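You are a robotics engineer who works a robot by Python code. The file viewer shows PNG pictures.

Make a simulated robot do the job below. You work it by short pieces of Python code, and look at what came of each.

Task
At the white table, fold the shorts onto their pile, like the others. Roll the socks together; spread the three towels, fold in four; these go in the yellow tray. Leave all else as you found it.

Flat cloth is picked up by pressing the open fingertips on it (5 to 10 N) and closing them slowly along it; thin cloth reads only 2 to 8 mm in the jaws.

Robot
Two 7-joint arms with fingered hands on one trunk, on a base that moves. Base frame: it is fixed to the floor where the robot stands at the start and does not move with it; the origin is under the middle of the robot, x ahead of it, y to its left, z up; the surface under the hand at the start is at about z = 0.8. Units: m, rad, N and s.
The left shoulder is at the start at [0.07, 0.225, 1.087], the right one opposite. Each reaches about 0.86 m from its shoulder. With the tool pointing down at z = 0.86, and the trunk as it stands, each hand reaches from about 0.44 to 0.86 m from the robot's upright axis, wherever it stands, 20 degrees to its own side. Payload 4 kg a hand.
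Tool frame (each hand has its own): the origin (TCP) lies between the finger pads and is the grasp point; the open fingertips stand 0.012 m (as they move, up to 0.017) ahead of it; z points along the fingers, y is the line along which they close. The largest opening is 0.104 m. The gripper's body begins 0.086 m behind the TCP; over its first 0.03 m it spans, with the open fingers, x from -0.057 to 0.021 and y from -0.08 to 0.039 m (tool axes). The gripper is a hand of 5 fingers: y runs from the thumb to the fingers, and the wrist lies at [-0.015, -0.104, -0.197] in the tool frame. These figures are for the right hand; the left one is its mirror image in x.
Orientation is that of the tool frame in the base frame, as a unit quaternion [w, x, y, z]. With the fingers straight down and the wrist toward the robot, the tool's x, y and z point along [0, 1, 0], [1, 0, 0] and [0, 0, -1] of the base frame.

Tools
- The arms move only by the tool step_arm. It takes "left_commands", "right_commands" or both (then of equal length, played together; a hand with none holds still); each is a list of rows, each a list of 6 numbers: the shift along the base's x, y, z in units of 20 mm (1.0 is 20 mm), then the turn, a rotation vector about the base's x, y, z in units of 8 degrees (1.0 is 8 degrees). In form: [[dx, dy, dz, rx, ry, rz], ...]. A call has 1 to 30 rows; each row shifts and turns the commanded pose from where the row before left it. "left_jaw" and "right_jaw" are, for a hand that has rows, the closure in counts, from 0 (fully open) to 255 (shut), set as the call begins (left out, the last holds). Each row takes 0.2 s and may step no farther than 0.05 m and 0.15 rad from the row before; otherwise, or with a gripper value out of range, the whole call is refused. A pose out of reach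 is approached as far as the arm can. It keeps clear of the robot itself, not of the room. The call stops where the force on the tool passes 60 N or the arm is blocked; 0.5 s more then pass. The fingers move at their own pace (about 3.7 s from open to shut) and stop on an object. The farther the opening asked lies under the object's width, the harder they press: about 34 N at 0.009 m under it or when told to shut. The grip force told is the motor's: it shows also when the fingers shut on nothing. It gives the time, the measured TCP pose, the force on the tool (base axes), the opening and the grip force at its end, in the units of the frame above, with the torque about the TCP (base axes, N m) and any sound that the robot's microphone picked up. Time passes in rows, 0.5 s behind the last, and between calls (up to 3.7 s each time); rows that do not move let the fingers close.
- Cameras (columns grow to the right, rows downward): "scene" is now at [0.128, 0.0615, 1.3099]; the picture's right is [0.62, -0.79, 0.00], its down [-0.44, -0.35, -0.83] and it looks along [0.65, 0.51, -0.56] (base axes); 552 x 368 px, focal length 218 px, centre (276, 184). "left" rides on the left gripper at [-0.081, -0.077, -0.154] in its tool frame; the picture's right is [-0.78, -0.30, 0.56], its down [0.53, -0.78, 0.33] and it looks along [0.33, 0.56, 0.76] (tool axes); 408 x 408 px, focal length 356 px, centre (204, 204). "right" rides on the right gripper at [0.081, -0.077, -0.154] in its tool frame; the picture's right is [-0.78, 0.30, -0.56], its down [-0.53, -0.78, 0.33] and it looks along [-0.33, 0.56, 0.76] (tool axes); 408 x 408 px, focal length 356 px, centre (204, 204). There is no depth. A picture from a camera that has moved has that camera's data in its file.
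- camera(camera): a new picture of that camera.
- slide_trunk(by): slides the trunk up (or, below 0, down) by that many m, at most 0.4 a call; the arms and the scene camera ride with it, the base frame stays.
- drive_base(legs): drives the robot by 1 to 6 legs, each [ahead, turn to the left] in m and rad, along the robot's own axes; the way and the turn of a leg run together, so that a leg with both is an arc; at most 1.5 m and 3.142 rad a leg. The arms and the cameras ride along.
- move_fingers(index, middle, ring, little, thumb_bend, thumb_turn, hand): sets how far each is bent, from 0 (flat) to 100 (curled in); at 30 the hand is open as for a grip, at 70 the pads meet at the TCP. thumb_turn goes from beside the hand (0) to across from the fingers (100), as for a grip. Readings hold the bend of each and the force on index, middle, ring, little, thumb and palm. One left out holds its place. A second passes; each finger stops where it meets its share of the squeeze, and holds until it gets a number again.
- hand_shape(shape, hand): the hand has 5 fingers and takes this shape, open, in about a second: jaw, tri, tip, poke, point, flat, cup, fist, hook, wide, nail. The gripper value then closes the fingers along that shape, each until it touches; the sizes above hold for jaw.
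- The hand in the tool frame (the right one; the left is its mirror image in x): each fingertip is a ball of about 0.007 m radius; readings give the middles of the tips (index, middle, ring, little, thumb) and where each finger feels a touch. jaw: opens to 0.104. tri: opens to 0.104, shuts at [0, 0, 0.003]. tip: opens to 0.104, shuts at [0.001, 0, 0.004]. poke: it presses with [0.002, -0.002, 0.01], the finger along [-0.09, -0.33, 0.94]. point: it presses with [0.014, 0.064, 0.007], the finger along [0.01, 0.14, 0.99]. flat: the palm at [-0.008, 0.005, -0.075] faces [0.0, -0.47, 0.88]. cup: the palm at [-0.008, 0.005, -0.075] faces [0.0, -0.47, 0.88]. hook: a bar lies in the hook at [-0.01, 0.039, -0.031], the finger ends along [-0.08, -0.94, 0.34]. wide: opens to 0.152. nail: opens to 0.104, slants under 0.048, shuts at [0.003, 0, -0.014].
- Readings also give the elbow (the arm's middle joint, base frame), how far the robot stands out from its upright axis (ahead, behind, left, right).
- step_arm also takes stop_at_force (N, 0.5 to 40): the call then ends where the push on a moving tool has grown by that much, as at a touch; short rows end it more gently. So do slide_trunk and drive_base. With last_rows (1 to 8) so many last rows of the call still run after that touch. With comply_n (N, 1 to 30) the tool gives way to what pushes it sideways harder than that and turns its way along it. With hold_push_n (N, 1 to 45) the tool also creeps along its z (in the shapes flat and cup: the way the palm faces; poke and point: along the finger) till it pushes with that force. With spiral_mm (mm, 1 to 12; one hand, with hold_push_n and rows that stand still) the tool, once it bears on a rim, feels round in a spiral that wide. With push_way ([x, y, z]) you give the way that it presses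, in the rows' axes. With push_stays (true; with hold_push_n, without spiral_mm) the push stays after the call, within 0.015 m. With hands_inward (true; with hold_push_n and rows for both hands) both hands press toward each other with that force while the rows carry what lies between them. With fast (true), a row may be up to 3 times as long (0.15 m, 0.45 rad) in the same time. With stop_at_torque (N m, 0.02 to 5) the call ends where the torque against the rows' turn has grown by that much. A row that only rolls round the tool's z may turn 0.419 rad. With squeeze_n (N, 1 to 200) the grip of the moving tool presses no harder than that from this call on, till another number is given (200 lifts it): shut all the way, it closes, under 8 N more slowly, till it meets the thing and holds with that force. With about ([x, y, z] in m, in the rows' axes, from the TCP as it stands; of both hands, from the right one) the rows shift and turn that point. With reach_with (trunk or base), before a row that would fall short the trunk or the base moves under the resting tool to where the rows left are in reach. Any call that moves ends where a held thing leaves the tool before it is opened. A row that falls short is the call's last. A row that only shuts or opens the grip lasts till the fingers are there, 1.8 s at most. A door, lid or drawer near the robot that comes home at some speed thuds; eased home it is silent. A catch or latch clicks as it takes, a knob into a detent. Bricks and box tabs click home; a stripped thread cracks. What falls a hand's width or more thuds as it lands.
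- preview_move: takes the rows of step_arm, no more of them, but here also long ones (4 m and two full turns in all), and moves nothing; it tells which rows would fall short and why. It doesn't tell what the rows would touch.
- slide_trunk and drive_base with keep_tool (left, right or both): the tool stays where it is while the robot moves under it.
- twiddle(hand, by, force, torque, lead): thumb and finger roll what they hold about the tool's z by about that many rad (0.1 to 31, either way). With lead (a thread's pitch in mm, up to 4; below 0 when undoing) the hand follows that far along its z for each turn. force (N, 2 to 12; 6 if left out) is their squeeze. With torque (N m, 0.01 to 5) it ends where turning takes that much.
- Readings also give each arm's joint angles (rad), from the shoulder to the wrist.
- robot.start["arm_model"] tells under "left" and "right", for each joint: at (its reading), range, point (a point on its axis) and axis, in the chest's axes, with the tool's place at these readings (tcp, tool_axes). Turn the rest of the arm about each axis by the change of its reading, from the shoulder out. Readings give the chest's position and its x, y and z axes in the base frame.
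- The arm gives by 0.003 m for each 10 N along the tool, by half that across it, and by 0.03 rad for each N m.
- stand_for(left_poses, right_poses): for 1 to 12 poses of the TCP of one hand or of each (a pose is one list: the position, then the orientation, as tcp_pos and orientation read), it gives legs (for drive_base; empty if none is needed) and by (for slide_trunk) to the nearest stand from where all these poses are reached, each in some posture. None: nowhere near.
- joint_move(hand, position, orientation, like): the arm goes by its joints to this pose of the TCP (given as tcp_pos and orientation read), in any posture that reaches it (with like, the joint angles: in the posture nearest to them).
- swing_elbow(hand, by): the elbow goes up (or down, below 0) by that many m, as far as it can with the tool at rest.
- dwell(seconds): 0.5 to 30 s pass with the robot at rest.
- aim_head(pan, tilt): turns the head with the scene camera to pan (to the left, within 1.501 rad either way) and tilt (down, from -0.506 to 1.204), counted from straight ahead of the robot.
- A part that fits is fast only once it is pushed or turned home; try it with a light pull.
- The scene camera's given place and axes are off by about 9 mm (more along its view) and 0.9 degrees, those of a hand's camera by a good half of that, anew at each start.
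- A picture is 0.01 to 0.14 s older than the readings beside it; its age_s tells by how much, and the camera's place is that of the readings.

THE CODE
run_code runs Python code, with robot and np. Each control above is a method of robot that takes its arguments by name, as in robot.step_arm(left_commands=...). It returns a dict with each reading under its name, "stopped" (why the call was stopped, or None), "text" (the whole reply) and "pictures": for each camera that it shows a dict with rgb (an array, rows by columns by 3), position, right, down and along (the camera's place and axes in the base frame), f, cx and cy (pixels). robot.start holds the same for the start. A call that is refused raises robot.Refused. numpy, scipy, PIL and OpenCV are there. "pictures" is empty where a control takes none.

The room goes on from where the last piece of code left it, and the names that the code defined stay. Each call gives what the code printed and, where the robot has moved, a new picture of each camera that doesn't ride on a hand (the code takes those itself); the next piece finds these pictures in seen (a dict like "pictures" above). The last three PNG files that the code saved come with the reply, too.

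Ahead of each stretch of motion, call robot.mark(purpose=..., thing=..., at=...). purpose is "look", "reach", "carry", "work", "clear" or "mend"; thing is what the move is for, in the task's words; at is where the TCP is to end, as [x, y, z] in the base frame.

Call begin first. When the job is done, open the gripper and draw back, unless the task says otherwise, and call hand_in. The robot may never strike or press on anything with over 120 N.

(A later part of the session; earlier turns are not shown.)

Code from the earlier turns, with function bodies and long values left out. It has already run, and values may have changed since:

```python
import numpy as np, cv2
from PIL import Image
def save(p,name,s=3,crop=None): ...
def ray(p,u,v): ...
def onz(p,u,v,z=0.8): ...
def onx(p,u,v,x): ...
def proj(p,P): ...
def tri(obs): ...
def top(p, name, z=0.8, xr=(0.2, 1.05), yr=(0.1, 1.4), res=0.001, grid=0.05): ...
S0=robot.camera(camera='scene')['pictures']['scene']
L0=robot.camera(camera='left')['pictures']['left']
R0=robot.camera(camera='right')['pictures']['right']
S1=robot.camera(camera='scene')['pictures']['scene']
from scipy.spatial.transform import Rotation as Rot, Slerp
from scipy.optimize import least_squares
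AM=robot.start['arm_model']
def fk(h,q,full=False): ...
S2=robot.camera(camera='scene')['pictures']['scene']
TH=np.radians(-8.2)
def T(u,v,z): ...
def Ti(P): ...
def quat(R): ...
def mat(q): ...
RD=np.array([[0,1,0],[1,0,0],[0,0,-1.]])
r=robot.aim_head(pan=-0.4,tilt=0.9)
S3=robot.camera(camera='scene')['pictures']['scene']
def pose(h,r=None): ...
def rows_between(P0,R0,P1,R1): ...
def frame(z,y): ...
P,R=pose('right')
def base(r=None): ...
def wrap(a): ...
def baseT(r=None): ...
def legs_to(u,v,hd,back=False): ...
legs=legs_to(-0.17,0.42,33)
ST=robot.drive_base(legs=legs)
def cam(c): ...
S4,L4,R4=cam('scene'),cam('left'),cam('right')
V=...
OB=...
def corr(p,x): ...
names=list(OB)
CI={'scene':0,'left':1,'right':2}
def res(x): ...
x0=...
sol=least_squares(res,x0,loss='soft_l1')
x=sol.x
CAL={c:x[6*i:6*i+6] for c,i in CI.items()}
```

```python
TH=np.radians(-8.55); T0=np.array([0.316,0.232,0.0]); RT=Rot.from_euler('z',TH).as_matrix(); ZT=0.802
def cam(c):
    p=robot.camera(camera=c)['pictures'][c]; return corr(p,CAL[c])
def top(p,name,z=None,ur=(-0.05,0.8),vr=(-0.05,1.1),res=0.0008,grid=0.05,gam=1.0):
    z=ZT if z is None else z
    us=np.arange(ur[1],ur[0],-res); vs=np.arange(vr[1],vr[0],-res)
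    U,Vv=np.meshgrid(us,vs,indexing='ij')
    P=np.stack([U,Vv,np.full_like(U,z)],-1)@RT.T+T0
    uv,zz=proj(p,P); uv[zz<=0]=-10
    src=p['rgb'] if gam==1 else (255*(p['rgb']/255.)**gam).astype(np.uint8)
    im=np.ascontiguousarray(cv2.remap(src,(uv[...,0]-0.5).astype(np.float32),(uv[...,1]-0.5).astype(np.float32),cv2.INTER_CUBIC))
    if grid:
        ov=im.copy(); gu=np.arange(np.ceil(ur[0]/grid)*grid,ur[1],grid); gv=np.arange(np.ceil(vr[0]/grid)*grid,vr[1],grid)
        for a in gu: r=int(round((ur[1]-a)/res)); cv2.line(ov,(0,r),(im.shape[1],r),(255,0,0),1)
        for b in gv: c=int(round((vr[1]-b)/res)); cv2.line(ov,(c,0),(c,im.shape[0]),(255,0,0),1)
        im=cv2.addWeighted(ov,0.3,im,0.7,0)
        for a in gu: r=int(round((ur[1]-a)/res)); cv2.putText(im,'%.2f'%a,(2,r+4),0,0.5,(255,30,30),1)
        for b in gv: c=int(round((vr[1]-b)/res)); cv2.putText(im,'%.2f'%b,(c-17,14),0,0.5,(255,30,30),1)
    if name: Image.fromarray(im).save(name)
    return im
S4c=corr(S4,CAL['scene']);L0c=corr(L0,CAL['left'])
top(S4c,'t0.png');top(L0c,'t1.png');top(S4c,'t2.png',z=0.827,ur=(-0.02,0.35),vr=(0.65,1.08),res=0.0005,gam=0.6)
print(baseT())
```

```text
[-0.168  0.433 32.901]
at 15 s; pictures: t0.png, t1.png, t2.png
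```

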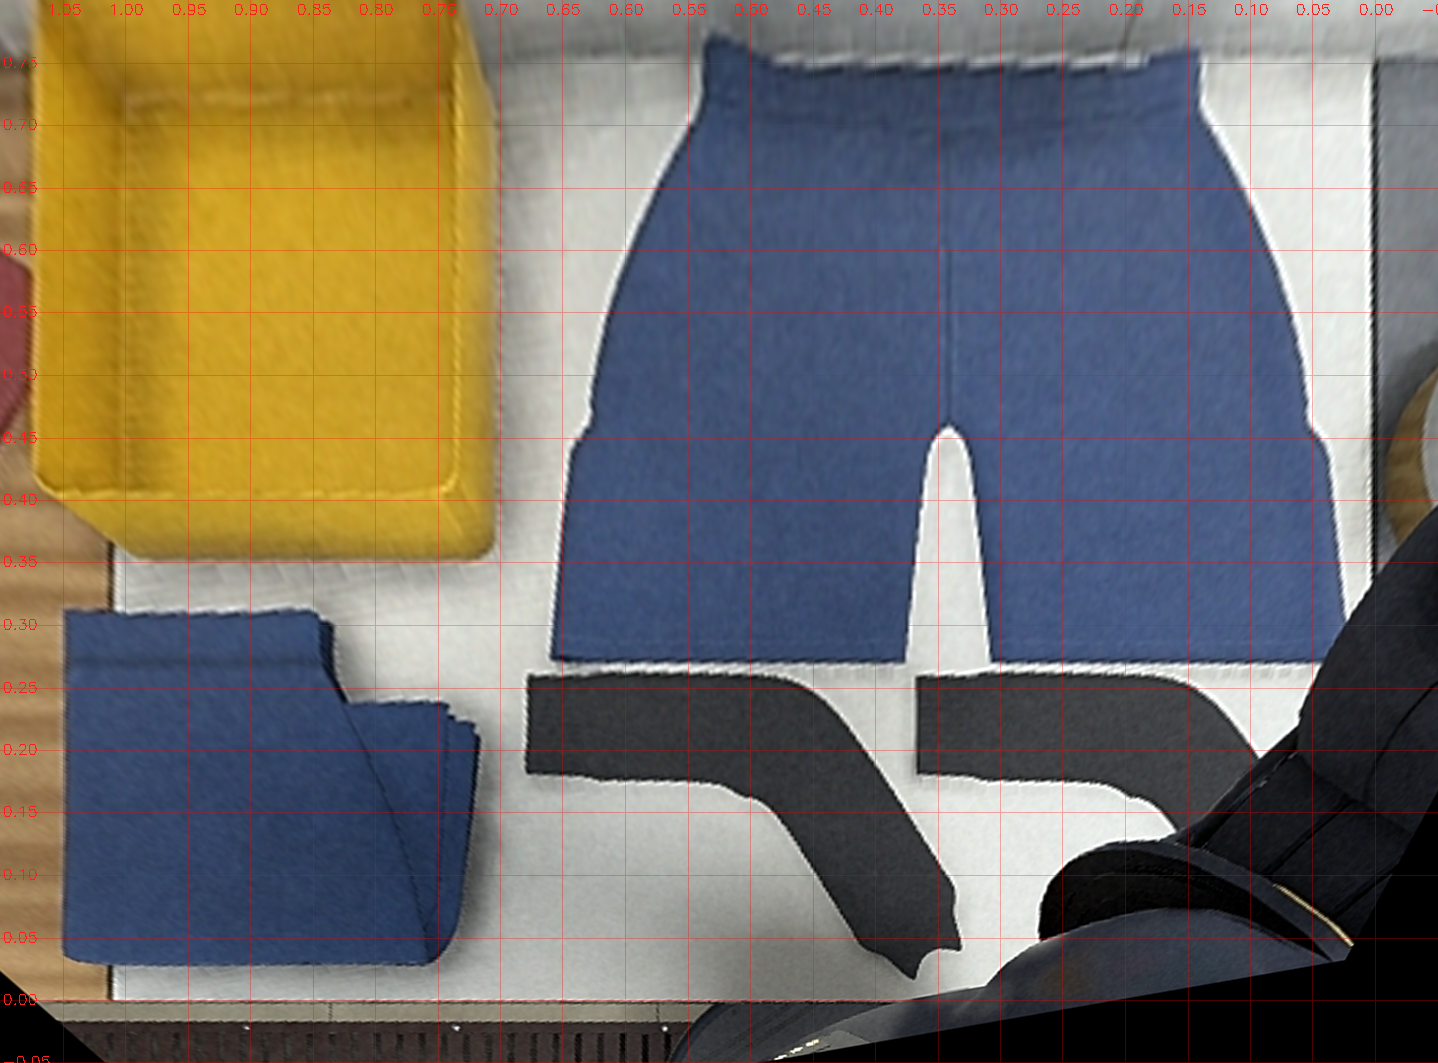

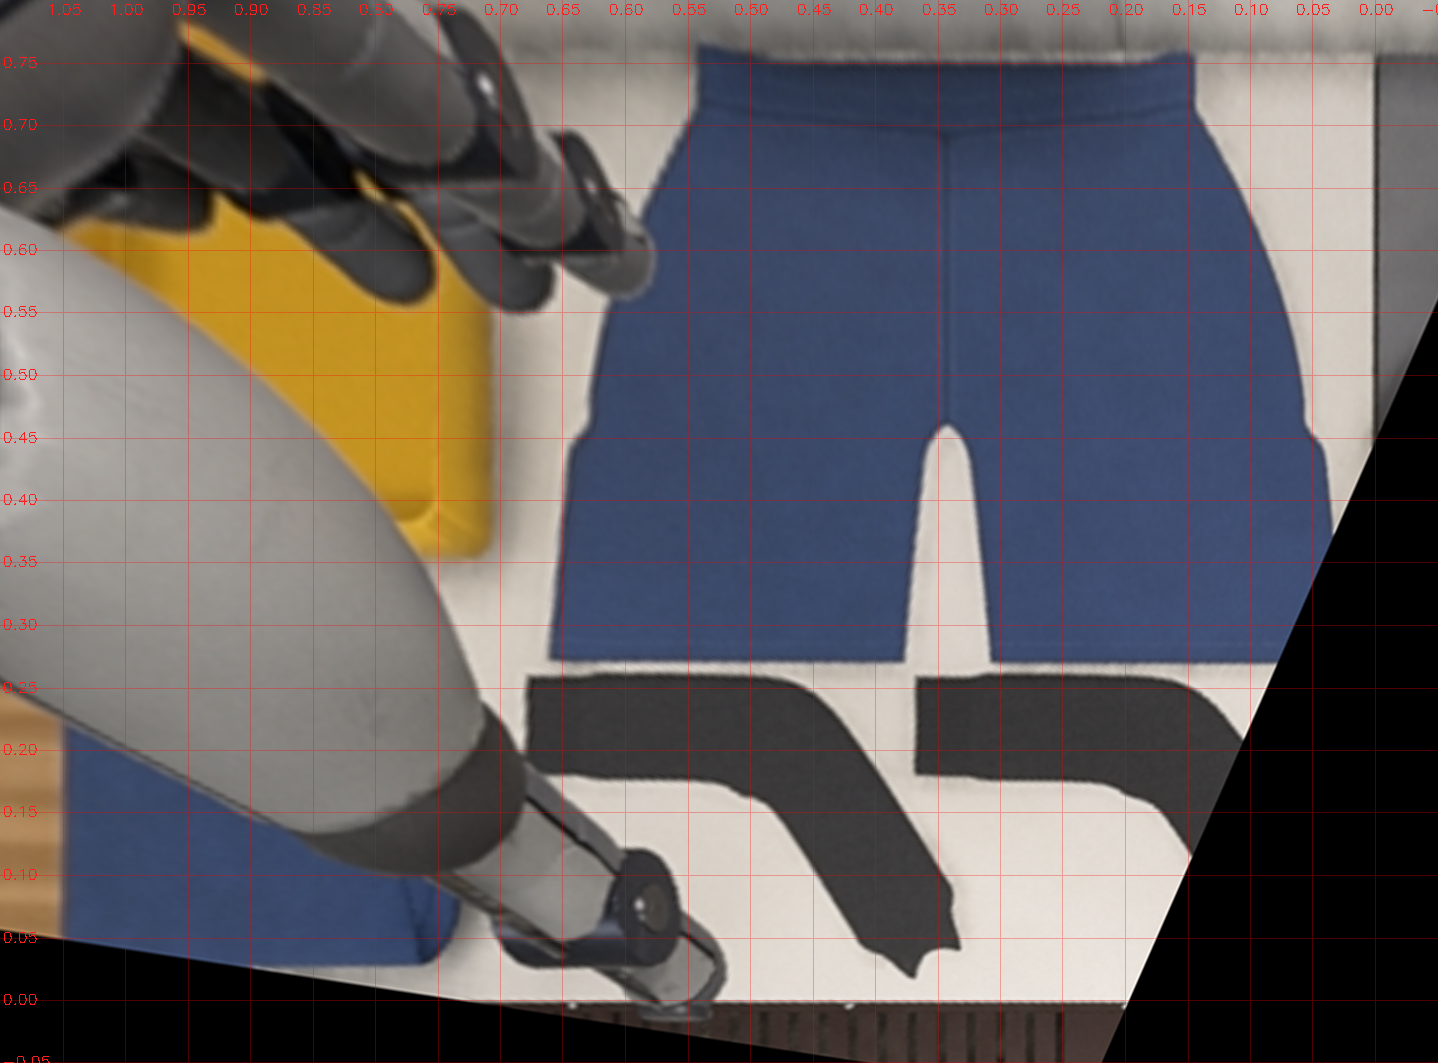

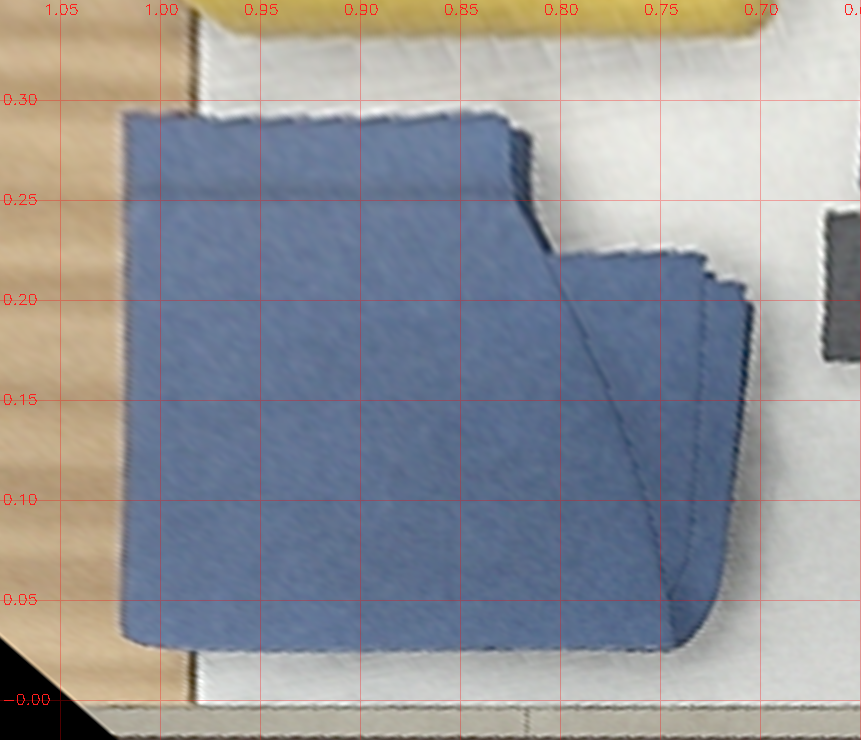

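```python
WOFF={'right':np.array([-0.015,-0.104,-0.197]),'left':np.array([0.015,-0.104,-0.197])}
def chest(r=None):
    r=r or ST; return np.array(r['chest position']),np.array(r['chest axes']).T
def chest_at(u,v,hd,z=1.087):
    return T(u,v,z),Rot.from_euler('z',np.radians(hd)+TH).as_matrix()
def ori(yaw=0,pitch=0,lean=0):
    # yaw: tool y from +u toward +v; pitch: fingers swing toward tool y; lean: wrist swings toward tool +x (left when yaw=0)
    return RT@Rot.from_euler('z',yaw,degrees=True).as_matrix()@Rot.from_euler('x',-lean,degrees=True).as_matrix()@Rot.from_euler('y',-pitch,degrees=True).as_matrix()@RD
QN={'left':np.array([0.8,0.7,0.8,1.2,0,0.9,0]),'right':np.array([0.8,0.7,-0.8,1.2,0,0.9,0])}
def ik(h,P,R,ch=None,q0=None,elz=None,w=0.003):
    c,C=ch or chest(); Pc=C.T@(P-c); Rc=C.T@R; lo,hi=np.array(AM[h]['range']).T
    q0=QN[h] if q0 is None else np.array(q0)
    def f(q):
        p,Q,pts=fk(h,q,True)
        e=np.r_[(p-Pc)*5,Rot.from_matrix(Q@Rc.T).as_rotvec(),w*(q-q0)]
        if elz is not None: e=np.r_[e,0.15*(pts[3][2]+c[2]-elz)]
        return e
    s=least_squares(f,np.clip(q0,lo+0.03,hi-0.03),bounds=(lo+0.02,hi-0.02))
    p,Q,pts=fk(h,s.x,True)
    return s.x,np.linalg.norm(p-Pc),Ti(C@pts[3]+c),Ti(C@pts[5]+c)
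def show(h,uvz,o,ch=None,**k):
    q,e,el,wr=ik(h,T(*uvz),ori(*o),ch,**k); print(h,uvz,o,'q',q.round(2),'err %.3f'%e,'elb',el.round(2),'wr',wr.round(2)); return q
np.set_printoptions(suppress=True,linewidth=170)
print(Ti(T(0,0,0)+ori(0,0,20)@WOFF['right']),Ti(T(0,0,0)+ori(0,20,0)@WOFF['right']))
show('right',(0.65,0.545,0.812),(-12,0,0),elz=1.05)
show('right',(0.42,0.42,0.95),(0,15,0),elz=1.05)
show('left',(0.33,0.625,0.812),(-10,0,0),elz=1.05)
show('left',(0.30,0.66,0.95),(-10,0,0),elz=1.1)
for hd in [33,15,5,-5,-15]:
    ch=chest_at(-0.168,0.433,hd); print(hd)
    show('right',(0.65,0.139,0.83),(12,15,-15),ch,elz=1.05)
    show('left',(0.38,0.22,0.90),(-30,0,0),ch,elz=1.05)
    show('left',(0.35,0.06,0.83),(-40,0,0),ch,elz=1.05)
```

```text
[-0.104       0.05328258  0.19024975] [-0.165106   -0.015       0.14954935]
right (0.65, 0.545, 0.812) (-12, 0, 0) q [ 1.42  0.48 -1.53  0.79  0.88 -1.21  1.25] err 0.000 elb [0.34 0.33 1.04] wr [0.54 0.55 1.01]
right (0.42, 0.42, 0.95) (0, 15, 0) q [ 1.22  1.17 -1.08  2.33  0.66 -1.82  1.48] err 0.000 elb [0.29 0.1  1.05] wr [0.27 0.41 1.11]
left (0.33, 0.625, 0.812) (-10, 0, 0) q [ 1.45  0.22 -1.66  1.62  0.98 -0.97  0.83] err 0.000 elb [0.01 0.87 1.05] wr [0.23 0.66 1.01]
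left (0.3, 0.66, 0.95) (-10, 0, 0) q [ 1.59  0.36 -1.42  1.76  1.22 -1.21  0.7 ] err 0.000 elb [-0.02  0.91  1.1 ] wr [0.2  0.69 1.15]
33
right (0.65, 0.139, 0.83) (12, 15, -15) q [-0.92  1.64  0.48  1.14 -0.69  0.34  2.69] err 0.000 elb [0.22 0.03 1.09] wr [0.51 0.05 0.98]
left (0.38, 0.22, 0.9) (-30, 0, 0) q [ 1.44 -0.38 -1.57  1.36  0.94 -0.74  0.84] err 0.089 elb [0.09 0.7  1.05] wr [0.24 0.43 1.05]
left (0.35, 0.06, 0.83) (-40, 0, 0) q [ 0.85 -0.38 -1.57  1.41  0.42 -0.57  0.68] err 0.179 elb [0.03 0.66 0.89] wr [0.17 0.39 0.92]
15
right (0.65, 0.139, 0.83) (12, 15, -15) q [ 1.31  1.   -1.47  0.9   1.95 -0.51 -0.19] err 0.000 elb [0.21 0.02 1.04] wr [0.51 0.05 0.98]
left (0.38, 0.22, 0.9) (-30, 0, 0) q [ 1.57 -0.38 -1.57  1.13  1.09 -1.01  0.86] err 0.019 elb [0.17 0.61 1.09] wr [0.28 0.32 1.09]
left (0.35, 0.06, 0.83) (-40, 0, 0) q [ 1.22 -0.38 -1.57  1.21  0.7  -0.7   0.86] err 0.104 elb [0.15 0.6  0.98] wr [0.24 0.31 0.98]
5
right (0.65, 0.139, 0.83) (12, 15, -15) q [ 1.37  0.64 -1.49  0.61  2.06 -0.58 -0.36] err 0.000 elb [0.21 0.06 1.03] wr [0.51 0.05 0.98]
left (0.38, 0.22, 0.9) (-30, 0, 0) q [ 1.42 -0.3  -1.34  1.13  0.86 -1.29  0.8 ] err 0.000 elb [0.2  0.57 1.05] wr [0.3  0.29 1.1 ]
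left (0.35, 0.06, 0.83) (-40, 0, 0) q [ 1.32 -0.38 -1.57  1.08  0.81 -0.81  0.88] err 0.061 elb [0.18 0.55 1.01] wr [0.26 0.25 1.  ]
-5
right (0.65, 0.139, 0.83) (12, 15, -15) q [ 1.35  0.15 -0.18  0.12  0.93 -0.74 -0.64] err 0.009 elb [0.2  0.13 1.03] wr [0.5  0.06 0.98]
left (0.38, 0.22, 0.9) (-30, 0, 0) q [ 1.43 -0.05 -1.36  1.35  0.87 -1.36  0.94] err 0.000 elb [0.24 0.59 1.05] wr [0.3  0.29 1.1 ]
left (0.35, 0.06, 0.83) (-40, 0, 0) q [ 1.4  -0.38 -1.57  0.93  0.91 -0.95  0.87] err 0.023 elb [0.2  0.48 1.04] wr [0.27 0.18 1.02]
-15
right (0.65, 0.139, 0.83) (12, 15, -15) q [ 1.35 -0.04 -0.47  0.13  1.15 -0.62 -0.6 ] err 0.033 elb [0.16 0.13 1.03] wr [0.46 0.07 0.98]
left (0.38, 0.22, 0.9) (-30, 0, 0) q [ 1.43  0.2  -1.36  1.55  0.87 -1.42  1.06] err 0.000 elb [0.28 0.59 1.05] wr [0.3  0.29 1.1 ]
left (0.35, 0.06, 0.83) (-40, 0, 0) q [ 1.42 -0.28 -1.55  0.91  0.93 -1.09  0.9 ] err 0.000 elb [0.23 0.44 1.04] wr [0.28 0.14 1.03]
at 15 s; pictures: none, as the robot has not moved
```

```python
QN={'left':np.array([1.2,0.5,-1.2,1.3,0.8,-1.1,0.7]),'right':np.array([1.2,0.5,-1.2,1.3,0.8,-1.1,0.7])}
def simj(h,q1):
    q0=np.array(ST[h+'_joint angles']); c,C=chest()
    for s in np.linspace(0,1,9):
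        p,Q,pts=fk(h,q0+(q1-q0)*s,True); print('  %.2f'%s,'tcp',Ti(C@p+c).round(2),'wr',Ti(C@pts[5]+c).round(2),'el',Ti(C@pts[3]+c).round(2))
qr=show('right',(0.42,0.42,0.92),(-5,0,0),elz=1.05); simj('right',qr)
ql=show('left',(0.31,0.65,0.92),(-10,0,0),elz=1.05); simj('left',ql)
```

```text
right (0.42, 0.42, 0.92) (-5, 0, 0) q [ 1.26  1.14 -1.11  2.17  0.9  -1.81  1.51] err 0.000 elb [0.3  0.11 1.05] wr [0.31 0.41 1.12]
  0.00 tcp [0.2  0.68 1.38] wr [0.12 0.61 1.57] el [0.13 0.37 1.38]
  0.12 tcp [0.17 0.77 1.36] wr [0.19 0.61 1.52] el [0.19 0.35 1.35]
  0.25 tcp [0.17 0.81 1.41] wr [0.25 0.61 1.46] el [0.25 0.34 1.31]
  0.38 tcp [0.24 0.8  1.45] wr [0.3  0.59 1.39] el [0.29 0.31 1.26]
  0.50 tcp [0.36 0.76 1.43] wr [0.33 0.56 1.33] el [0.32 0.28 1.2 ]
  0.62 tcp [0.47 0.71 1.32] wr [0.35 0.53 1.27] el [0.33 0.24 1.15]
  0.75 tcp [0.52 0.63 1.17] wr [0.35 0.49 1.21] el [0.33 0.2  1.1 ]
  0.88 tcp [0.5  0.54 1.02] wr [0.34 0.45 1.16] el [0.32 0.16 1.07]
  1.00 tcp [0.42 0.42 0.92] wr [0.31 0.41 1.12] el [0.3  0.11 1.05]
left (0.31, 0.65, 0.92) (-10, 0, 0) q [ 1.43  0.3  -1.33  1.73  1.08 -1.27  0.67] err 0.000 elb [-0.01  0.89  1.05] wr [0.21 0.68 1.12]
  0.00 tcp [-0.07  1.01  1.43] wr [-0.17  0.97  1.62] el [-0.27  0.83  1.37]
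  0.12 tcp [-0.19  1.11  1.35] wr [-0.29  1.06  1.54] el [-0.36  0.86  1.31]
  0.25 tcp [-0.26  1.17  1.21] wr [-0.35  1.14  1.41] el [-0.41  0.9   1.23]
  0.38 tcp [-0.23  1.2   1.06] wr [-0.32  1.2   1.26] el [-0.41  0.93  1.14]
  0.50 tcp [-0.13  1.17  0.93] wr [-0.22  1.21  1.14] el [-0.37  0.95  1.06]
  0.62 tcp [0.02 1.1  0.87] wr [-0.06  1.16  1.07] el [-0.3   0.97  1.01]
  0.75 tcp [0.17 0.98 0.86] wr [0.09 1.04 1.06] el [-0.2   0.96  0.99]
  0.88 tcp [0.27 0.82 0.89] wr [0.19 0.87 1.09] el [-0.1   0.94  1.01]
  1.00 tcp [0.31 0.65 0.92] wr [0.21 0.68 1.12] el [-0.01  0.89  1.05]
at 15 s; pictures: none, as the robot has not moved
```

```python
def brief(r=None):
    r=r or ST
    print('t',r['clock'],'stopped',r['stopped'],'base',baseT(r),'chest z',r['chest position'][2])
    for h in ['left','right']:
        print(' ',h,'tcp',Ti(r[h+'_tcp_pos']).round(4),'F',(RT.T@np.array(r[h+'_force'])).round(1),'w',r[h+'_grip_width'],'gf',r[h+'_grasp_force'],'ff',r[h+'_finger forces'],'el',Ti(r[h+'_elbow']).round(2),'q',np.round(r[h+'_joint angles'],2))
    for l in r['text'].split('\n'):
        k=l.split(':')[0]
        if not(k.startswith(('left_','right_','clock','trunk travel','robot x','stands out','chest','head pan'))): print('  >>',l)
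qr=show('right',(0.35,0.39,0.94),(-5,0,0),elz=1.05); simj('right',qr)
ql=show('left',(0.30,0.66,0.97),(-10,0,0),elz=1.08); simj('left',ql)
robot.mark(purpose="reach",thing="shorts",at=list(T(0.35,0.39,0.94)))
ST=robot.joint_move(hand='right',position=list(T(0.35,0.39,0.94)),orientation=quat(ori(-5,0,0)),like=list(qr)); brief()
robot.mark(purpose="reach",thing="shorts",at=list(T(0.30,0.66,0.97)))
ST=robot.joint_move(hand='left',position=list(T(0.30,0.66,0.97)),orientation=quat(ori(-10,0,0)),like=list(ql)); brief()
save(cam('left'),'left.png',2);save(cam('right'),'right.png',2)
```

```text
right (0.35, 0.39, 0.94) (-5, 0, 0) q [ 1.19  1.22 -0.94  2.43  1.02 -1.96  1.62] err 0.000 elb [0.28 0.09 1.05] wr [0.24 0.38 1.14]
  0.00 tcp [0.2  0.68 1.38] wr [0.12 0.61 1.57] el [0.13 0.37 1.38]
  0.12 tcp [0.16 0.77 1.36] wr [0.19 0.61 1.52] el [0.2  0.35 1.35]
  0.25 tcp [0.14 0.8  1.41] wr [0.24 0.6  1.45] el [0.25 0.33 1.3 ]
  0.38 tcp [0.21 0.78 1.46] wr [0.28 0.58 1.39] el [0.3  0.3  1.25]
  0.50 tcp [0.33 0.74 1.44] wr [0.3  0.55 1.33] el [0.33 0.27 1.19]
  0.62 tcp [0.43 0.69 1.33] wr [0.31 0.51 1.27] el [0.34 0.23 1.14]
  0.75 tcp [0.46 0.62 1.17] wr [0.3  0.47 1.22] el [0.33 0.18 1.09]
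  0.88 tcp [0.43 0.52 1.03] wr [0.28 0.42 1.17] el [0.31 0.14 1.06]
  1.00 tcp [0.35 0.39 0.94] wr [0.24 0.38 1.14] el [0.28 0.09 1.05]
left (0.3, 0.66, 0.97) (-10, 0, 0) q [ 1.52  0.33 -1.28  1.74  1.19 -1.33  0.65] err 0.000 elb [-0.02  0.9   1.08] wr [0.2  0.69 1.17]
  0.00 tcp [-0.07  1.01  1.43] wr [-0.17  0.97  1.62] el [-0.27  0.83  1.37]
  0.12 tcp [-0.19  1.1   1.35] wr [-0.29  1.05  1.55] el [-0.36  0.86  1.31]
  0.25 tcp [-0.25  1.16  1.22] wr [-0.35  1.13  1.42] el [-0.41  0.89  1.23]
  0.38 tcp [-0.23  1.19  1.08] wr [-0.33  1.19  1.28] el [-0.42  0.92  1.15]
  0.50 tcp [-0.12  1.17  0.97] wr [-0.22  1.2   1.16] el [-0.38  0.95  1.07]
  0.62 tcp [0.03 1.1  0.91] wr [-0.07  1.16  1.11] el [-0.3   0.97  1.02]
  0.75 tcp [0.17 0.98 0.91] wr [0.08 1.04 1.11] el [-0.2   0.97  1.  ]
  0.88 tcp [0.27 0.83 0.94] wr [0.18 0.88 1.14] el [-0.1   0.95  1.03]
  1.00 tcp [0.3  0.66 0.97] wr [0.2  0.69 1.17] el [-0.02  0.9   1.08]
t 21.1 stopped None base [-0.168  0.433 32.901] chest z 1.0887
  left tcp [-0.0737  1.0154  1.4252] F [ 0.3 -0.8  0.5] w 0.1038 gf 0.1 ff [0.0, 0.0, 0.0, 0.0, 0.1, 0.0] el [-0.28  0.84  1.36] q [-0.17  2.54  0.73  0.6   2.19 -1.89 -0.16]
  right tcp [0.3506 0.3895 0.9395] F [0.1 0.6 1.3] w 0.1038 gf 0.1 ff [0.1, 0.0, 0.0, 0.0, 0.0, 0.0] el [0.28 0.1  1.04] q [ 1.16  1.2  -0.9   2.44  1.02 -2.    1.62]
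t 28.0 stopped None base [-0.168  0.433 32.901] chest z 1.0885
  left tcp [0.3    0.6603 0.97  ] F [ 0.4 -1.5 -0.2] w 0.1038 gf 0.1 ff [0.1, 0.0, 0.0, 0.0, 0.1, 0.0] el [-0.02  0.91  1.07] q [ 1.49  0.34 -1.24  1.77  1.17 -1.36  0.65]
  right tcp [0.3505 0.3896 0.9398] F [ 0.3 -1.2  3.7] w 0.1038 gf 0.0 ff [0.0, 0.0, 0.0, 0.0, 0.0, 0.1] el [0.28 0.1  1.04] q [ 1.16  1.19 -0.89  2.44  1.02 -2.    1.62]
at 28 s; pictures: scene, left.png, right.png
```

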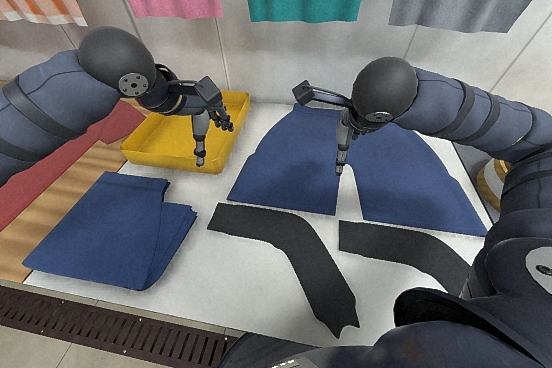

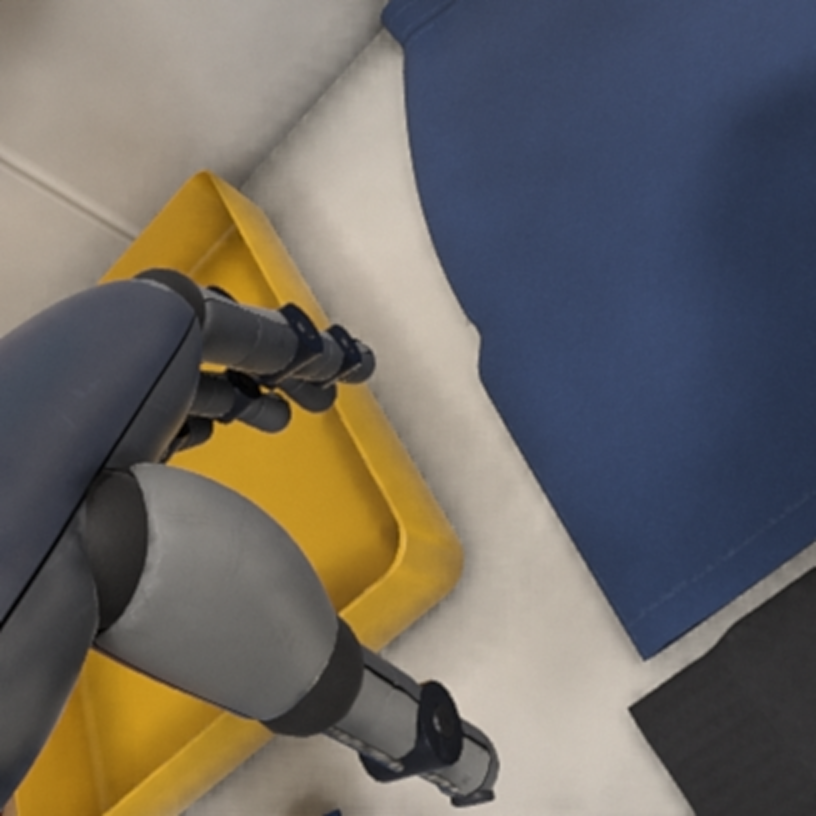

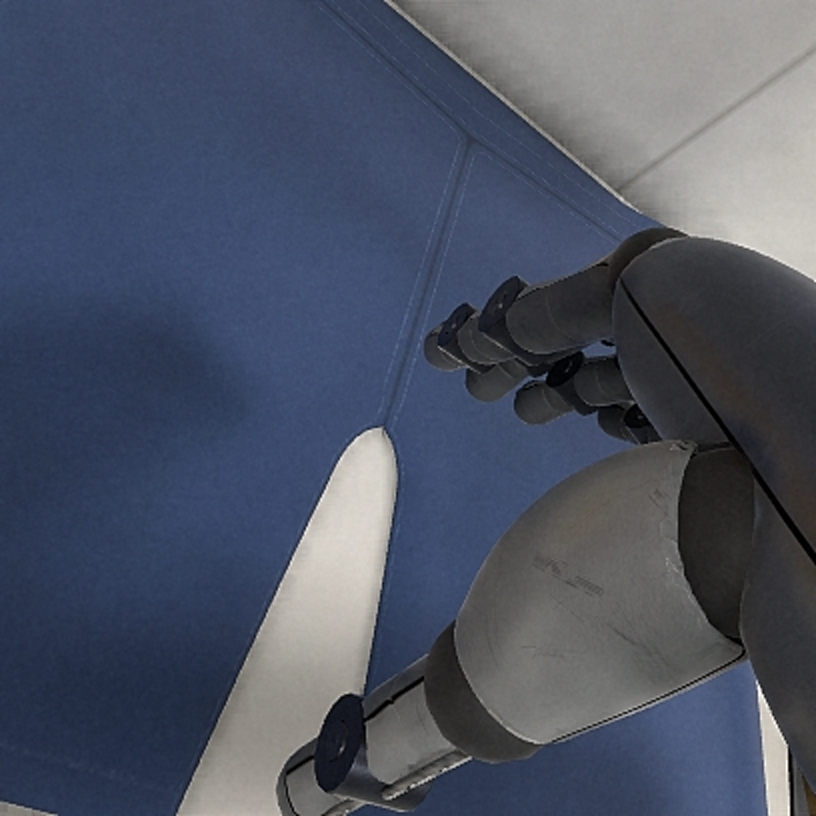

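```python
from scipy.interpolate import PchipInterpolator
def plan(L=None,R=None,v=0.035,w=0.12,n=None,ease=True):
    hands={k:p for k,p in (('left',L),('right',R)) if p}
    W={}
    for h,p in hands.items():
        P0,R0=pose(h); ps=[P0];rs=[R0]
        for a in p:
            ps.append(T(*a[0]) if a[0] is not None else ps[-1])
            o=a[1]; rs.append(rs[-1] if o is None else (o if isinstance(o,np.ndarray) else ori(*o)))
        W[h]=(np.array(ps),Rot.from_matrix(np.array(rs)))
    m=len(next(iter(W.values()))[0])
    dt=np.array([max(max(np.linalg.norm(p[i+1]-p[i])/v,(r[i+1]*r[i].inv()).magnitude()/w) for p,r in W.values())+1e-3 for i in range(m-1)])
    t=np.r_[0,np.cumsum(dt)]; N=n or max(2,int(np.ceil(t[-1]))+(1 if ease else 0))
    while True:
        wt=np.ones(N)
        if ease and N>=4: wt[0]=wt[-1]=0.5
        s=np.r_[0,np.cumsum(wt)]/wt.sum()*t[-1]; s[-1]=t[-1]; out={}; ok=True
        for h,(p,r) in W.items():
            ps=PchipInterpolator(t,p)(s) if m>2 else p[0]+np.outer(s/t[-1],p[1]-p[0]); rs=Slerp(t,r)(np.clip(s,0,t[-1])).as_matrix()
            rows=np.array([rows_between(ps[i],rs[i],ps[i+1],rs[i+1]) for i in range(N)])
            if np.linalg.norm(rows[:,:3],axis=1).max()>2.45 or np.linalg.norm(rows[:,3:],axis=1).max()>1.06: ok=False
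            out[h+'_commands']=rows.round(4).tolist()
        if ok: return out
        N+=1
def move(L=None,R=None,lj=None,rj=None,v=0.035,w=0.12,n=None,hold=0,pv=False,quiet=False,ease=True,**kw):
    global ST
    rows=plan(L,R,v,w,n,ease)
    for k in rows: rows[k]+=[[0]*6]*hold
    N=len(next(iter(rows.values())))
    if pv:
        print(N,robot.preview_move(**{k:x[:30] for k,x in rows.items()})['text']); return
    for i in range(0,N,30):
        a={k:x[i:i+30] for k,x in rows.items()}
        if lj is not None: a['left_jaw']=int(lj)
        if rj is not None: a['right_jaw']=int(rj)
        ST=robot.step_arm(**a,**kw)
        if ST['stopped']: break
    if not quiet: brief()
def jaw(wd): return int(round(255*(1-wd/0.104)))
def mark(p,t,uvz): robot.mark(purpose=p,thing=t,at=[float(a) for a in T(*uvz)])
Lw=[((0.315,0.64,0.91),None),((0.326,0.628,0.832),(-8,0,0))]
Rw=[((0.52,0.48,0.865),(-10,0,0)),((0.652,0.542,0.832),(-15,0,0))]
move(Lw,Rw,pv=True)
mark('reach','shorts',(0.652,0.542,0.813))
move(Lw,Rw,lj=jaw(0.06),rj=jaw(0.06))
def both(name='h.png',s=2):
    a,b=cam('left'),cam('right'); im=np.hstack([a['rgb'],b['rgb']])
    Image.fromarray(cv2.resize(im,None,fx=s,fy=s,interpolation=cv2.INTER_CUBIC)).save(name); return a,b
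def tips(h):
    P,R=pose(h); return np.array([Ti(P+R@np.array(t)) for t in ST[h+'_fingertips']])
both(); print(tips('left').round(3),tips('right').round(3))
```

```text
12 every row is in reach
left fingertips at the last pose, as now bent (base frame): [[0.786, 0.782, 0.829], [0.791, 0.798, 0.828], [0.797, 0.814, 0.832], [0.799, 0.829, 0.851], [0.675, 0.821, 0.83]]
right fingertips at the last pose, as now bent (base frame): [[1.097, 0.654, 0.829], [1.091, 0.638, 0.829], [1.084, 0.622, 0.833], [1.076, 0.609, 0.852], [0.987, 0.695, 0.83]]
t 31.0 stopped None base [-0.168  0.433 32.901] chest z 1.088
  left tcp [0.3259 0.6276 0.8317] F [-0.2 -0.  -0.4] w 0.0595 gf 0.0 ff [0.0, 0.1, 0.0, 0.0, 0.1, 0.0] el [-0.    0.88  1.  ] q [ 1.3   0.24 -1.43  1.68  0.88 -1.18  0.76]
  right tcp [0.6516 0.5424 0.8317] F [-0.4 -0.6  3. ] w 0.0595 gf 0.1 ff [0.0, 0.0, 0.1, 0.1, 0.0, 0.0] el [0.33 0.34 1.02] q [ 1.31  0.45 -1.12  0.83  0.57 -1.38  1.17]
  >> left joints allow a turn about the tool's z of: [2.094, -2.094]
  >> right joints allow a turn about the tool's z of: [0.349, -1.396]
[[0.36  0.618 0.827]
 [0.365 0.633 0.828]
 [0.367 0.649 0.831]
 [0.367 0.664 0.843]
 [0.288 0.632 0.829]] [[0.688 0.539 0.828]
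 [0.684 0.522 0.828]
 [0.681 0.507 0.831]
 [0.675 0.493 0.842]
 [0.614 0.552 0.829]]
at 31 s; pictures: scene, h.png
```

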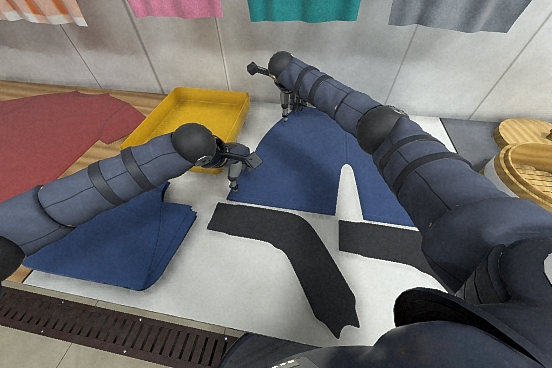

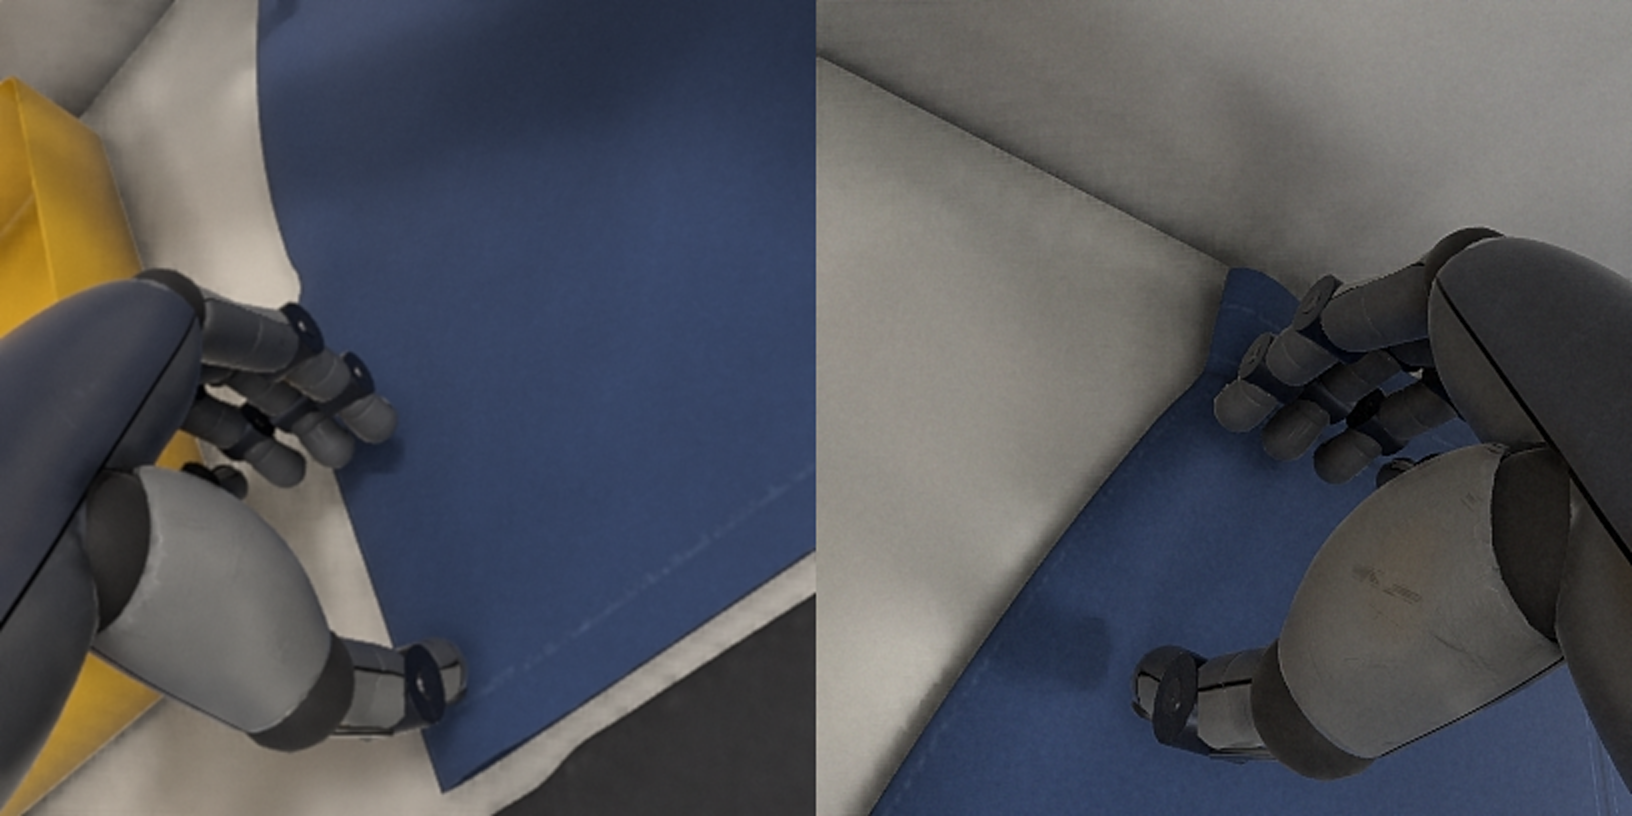

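```python
Z6=[0]*6
def press(hs,f=7,dz=0.012,n=5):
    global ST
    a={h+'_commands':[[0,0,-dz/0.02/3,0,0,0]]*3+[Z6]*n for h in hs}
    ST=robot.step_arm(**a,hold_push_n=f); brief()
mark('reach','shorts',(0.652,0.542,0.814))
press(['right'])
both()
```

```text
t 33.1 stopped None base [-0.168  0.433 32.901] chest z 1.088
  left tcp [0.3259 0.6281 0.8318] F [-0.7 -0.3 -0.8] w 0.0595 gf 0.0 ff [0.1, 0.0, 0.0, 0.0, 0.0, 0.0] el [-0.    0.88  1.  ] q [ 1.3   0.24 -1.43  1.68  0.88 -1.18  0.76]
  right tcp [0.6519 0.5429 0.8178] F [-1.2 -3.2  3.5] w 0.0595 gf 0.0 ff [0.0, 0.1, 0.1, 0.0, 0.0, 0.0] el [0.33 0.34 1.01] q [ 1.29  0.44 -1.12  0.81  0.56 -1.36  1.18]
  >> right joints allow a turn about the tool's z of: [0.349, -1.396]
at 33 s; pictures: scene, h.png
```

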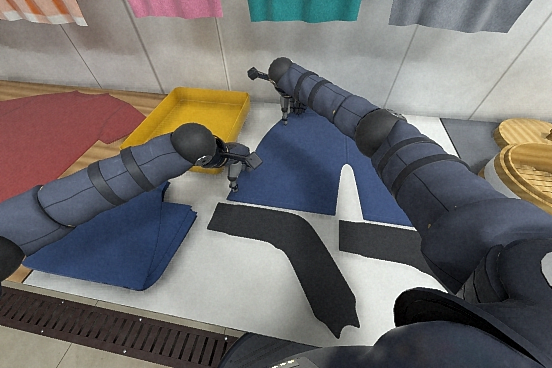

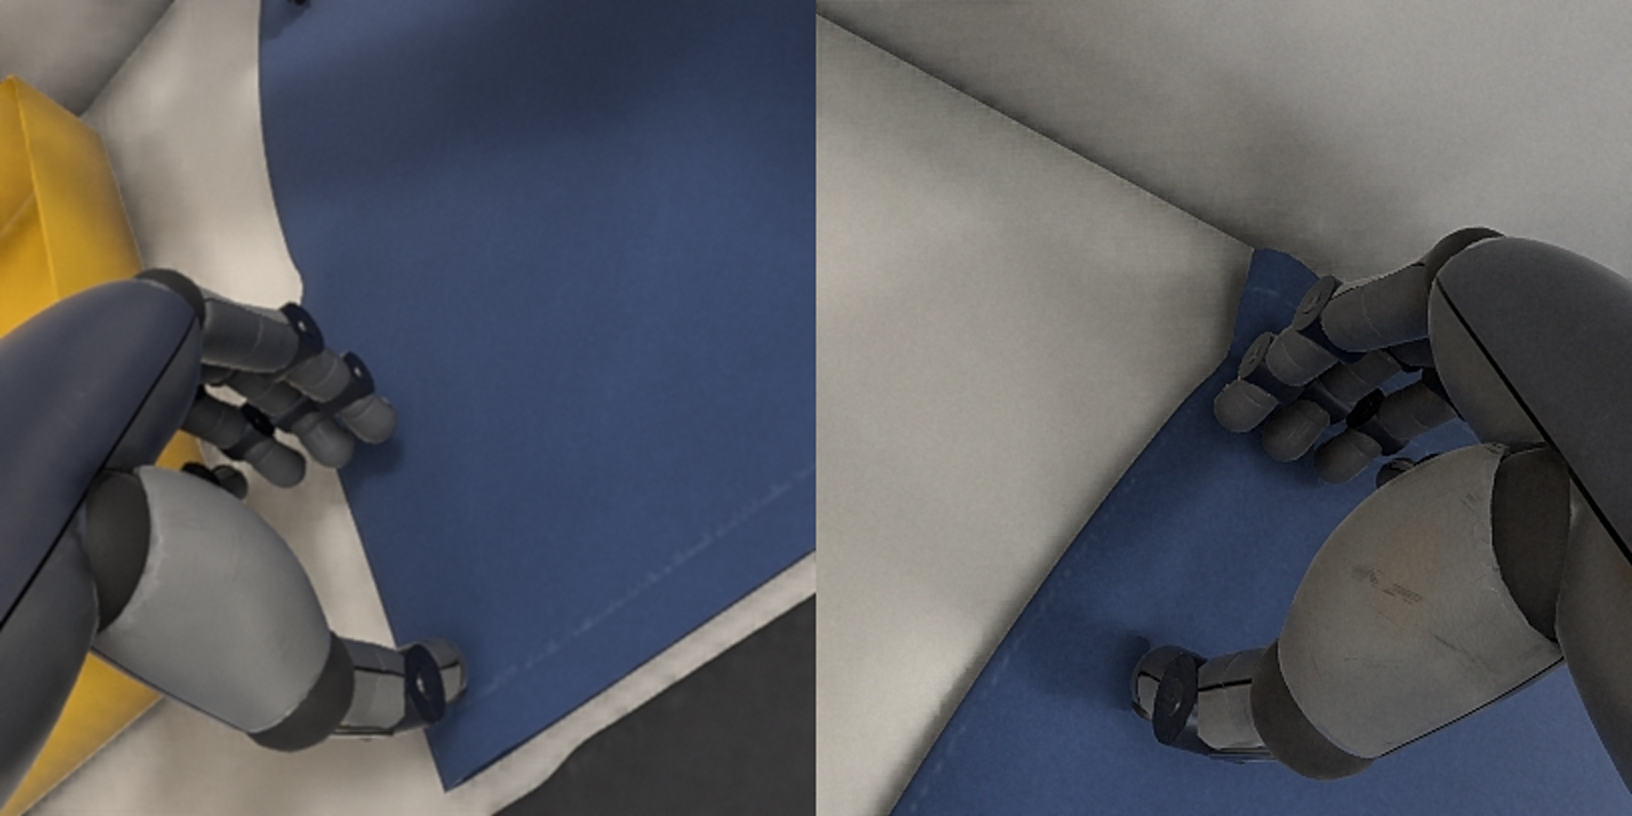

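```python
def ff(h): return np.array(ST[h+'_finger forces'])
def down(d):
    global ST
    ST=robot.step_arm(**{h+'_commands':[[0,0,-x/0.02,0,0,0]] for h,x in d.items()})
    for h in d: print(h,'z',ST[h+'_tcp_pos'][2],'ff',ff(h),'F',ST[h+'_force'])
for i in range(4):
    down({'right':0.003})
    if ff('right').sum()>4: break
print(ST['text'])
```

```text
right z 0.8159 ff [0.  0.  0.  0.  0.  0.1] F [-1.1, -1.3, 3.5]
right z 0.8138 ff [0.  0.  0.1 0.  0.1 0. ] F [-1.5, -0.9, 4.8]
right z 0.8134 ff [0. 0. 0. 0. 0. 0.] F [0.1, -0.7, 7.8]
right z 0.8131 ff [0.  0.  0.1 0.  0.  0. ] F [-0.1, -1.1, 10.9]
clock: 35.8
left_tcp_pos: [0.7304, 0.8046, 0.8327]
left_orientation: [-0.002, 0.801, 0.598, 0.002]
left_force: [-0.7, 0.2, -0.3]
left_ft_torque: [-0.11, -0.18, 0.15]
left_grip_width: 0.0595
left_grasp_force: 0.1
left_shape: jaw
left_bend: [47.0, 47.0, 47.0, 48.0, 47.0, 100.0]
left_finger forces: [0.1, 0.0, 0.0, 0.1, 0.0, 0.1]
left_fingertips: [[-0.0052, 0.0355, 0.0044], [0.0106, 0.0375, 0.0041], [0.0267, 0.038, 0.0004], [0.0416, 0.0355, -0.0109], [-0.0009, -0.0381, 0.0032]]
left_joint angles: [1.295, 0.243, -1.426, 1.682, 0.885, -1.176, 0.757]
left_elbow: [0.443, 1.104, 1.001]
right_tcp_pos: [1.0407, 0.6716, 0.8131]
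right_orientation: [0.003, 0.835, 0.55, 0.002]
right_force: [-0.1, -1.1, 10.9]
right_ft_torque: [0.12, 0.08, -0.21]
right_grip_width: 0.0595
right_grasp_force: 0.0
right_shape: jaw
right_bend: [47.0, 47.0, 47.0, 48.0, 47.0, 100.0]
right_finger forces: [0.0, 0.0, 0.1, 0.0, 0.0, 0.0]
right_fingertips: [[0.0062, 0.0369, 0.004], [-0.0118, 0.037, 0.0043], [-0.0271, 0.0378, 0.0005], [-0.0422, 0.0355, -0.0104], [0.0002, -0.038, 0.0027]]
right_joint angles: [1.278, 0.443, -1.122, 0.808, 0.553, -1.344, 1.187]
right_elbow: [0.69, 0.518, 1.007]
right joints allow a turn about the tool's z of: [0.349, -1.396]
trunk travel left (down, up): [-0.582, 0.358]
robot x, y, heading: [0.2141, 0.6851, 0.425]
stands out: [0.8, 0.27, 0.33, 0.44]
chest position: [0.2156, 0.6743, 1.0881]
chest axes: [[0.9097, 0.4152, 0.0016], [-0.4152, 0.9097, 0.0107], [0.003, -0.0103, 0.9999]]
head pan, tilt: [-0.4, 0.902]
at 36 s; pictures: scene
```

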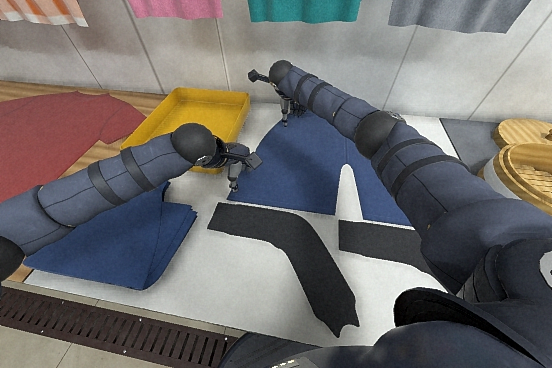

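```python
mark('work','shorts',(0.652,0.542,0.813))
ST=robot.step_arm(right_commands=[Z6]*11,right_jaw=255); brief(); both(); save(cam('scene'),'s0.png',3)
```

```text
t 41.0 stopped None base [-0.168  0.433 32.901] chest z 1.088
  left tcp [0.3249 0.628  0.8326] F [-0.5 -0.2 -0.3] w 0.0595 gf 0.0 ff [0.1, 0.1, 0.0, 0.0, 0.0, 0.0] el [-0.    0.88  1.  ] q [ 1.3   0.24 -1.43  1.68  0.88 -1.18  0.76]
  right tcp [0.6506 0.5431 0.8123] F [-1.2 -2.8 11.7] w 0.0 gf 34.0 ff [0.1, 0.1, 0.1, 0.0, 0.1, 0.0] el [0.33 0.34 1.01] q [ 1.28  0.44 -1.12  0.81  0.55 -1.35  1.19]
  >> right joints allow a turn about the tool's z of: [0.349, -1.396]
at 41 s; pictures: scene, h.png, s0.png
```

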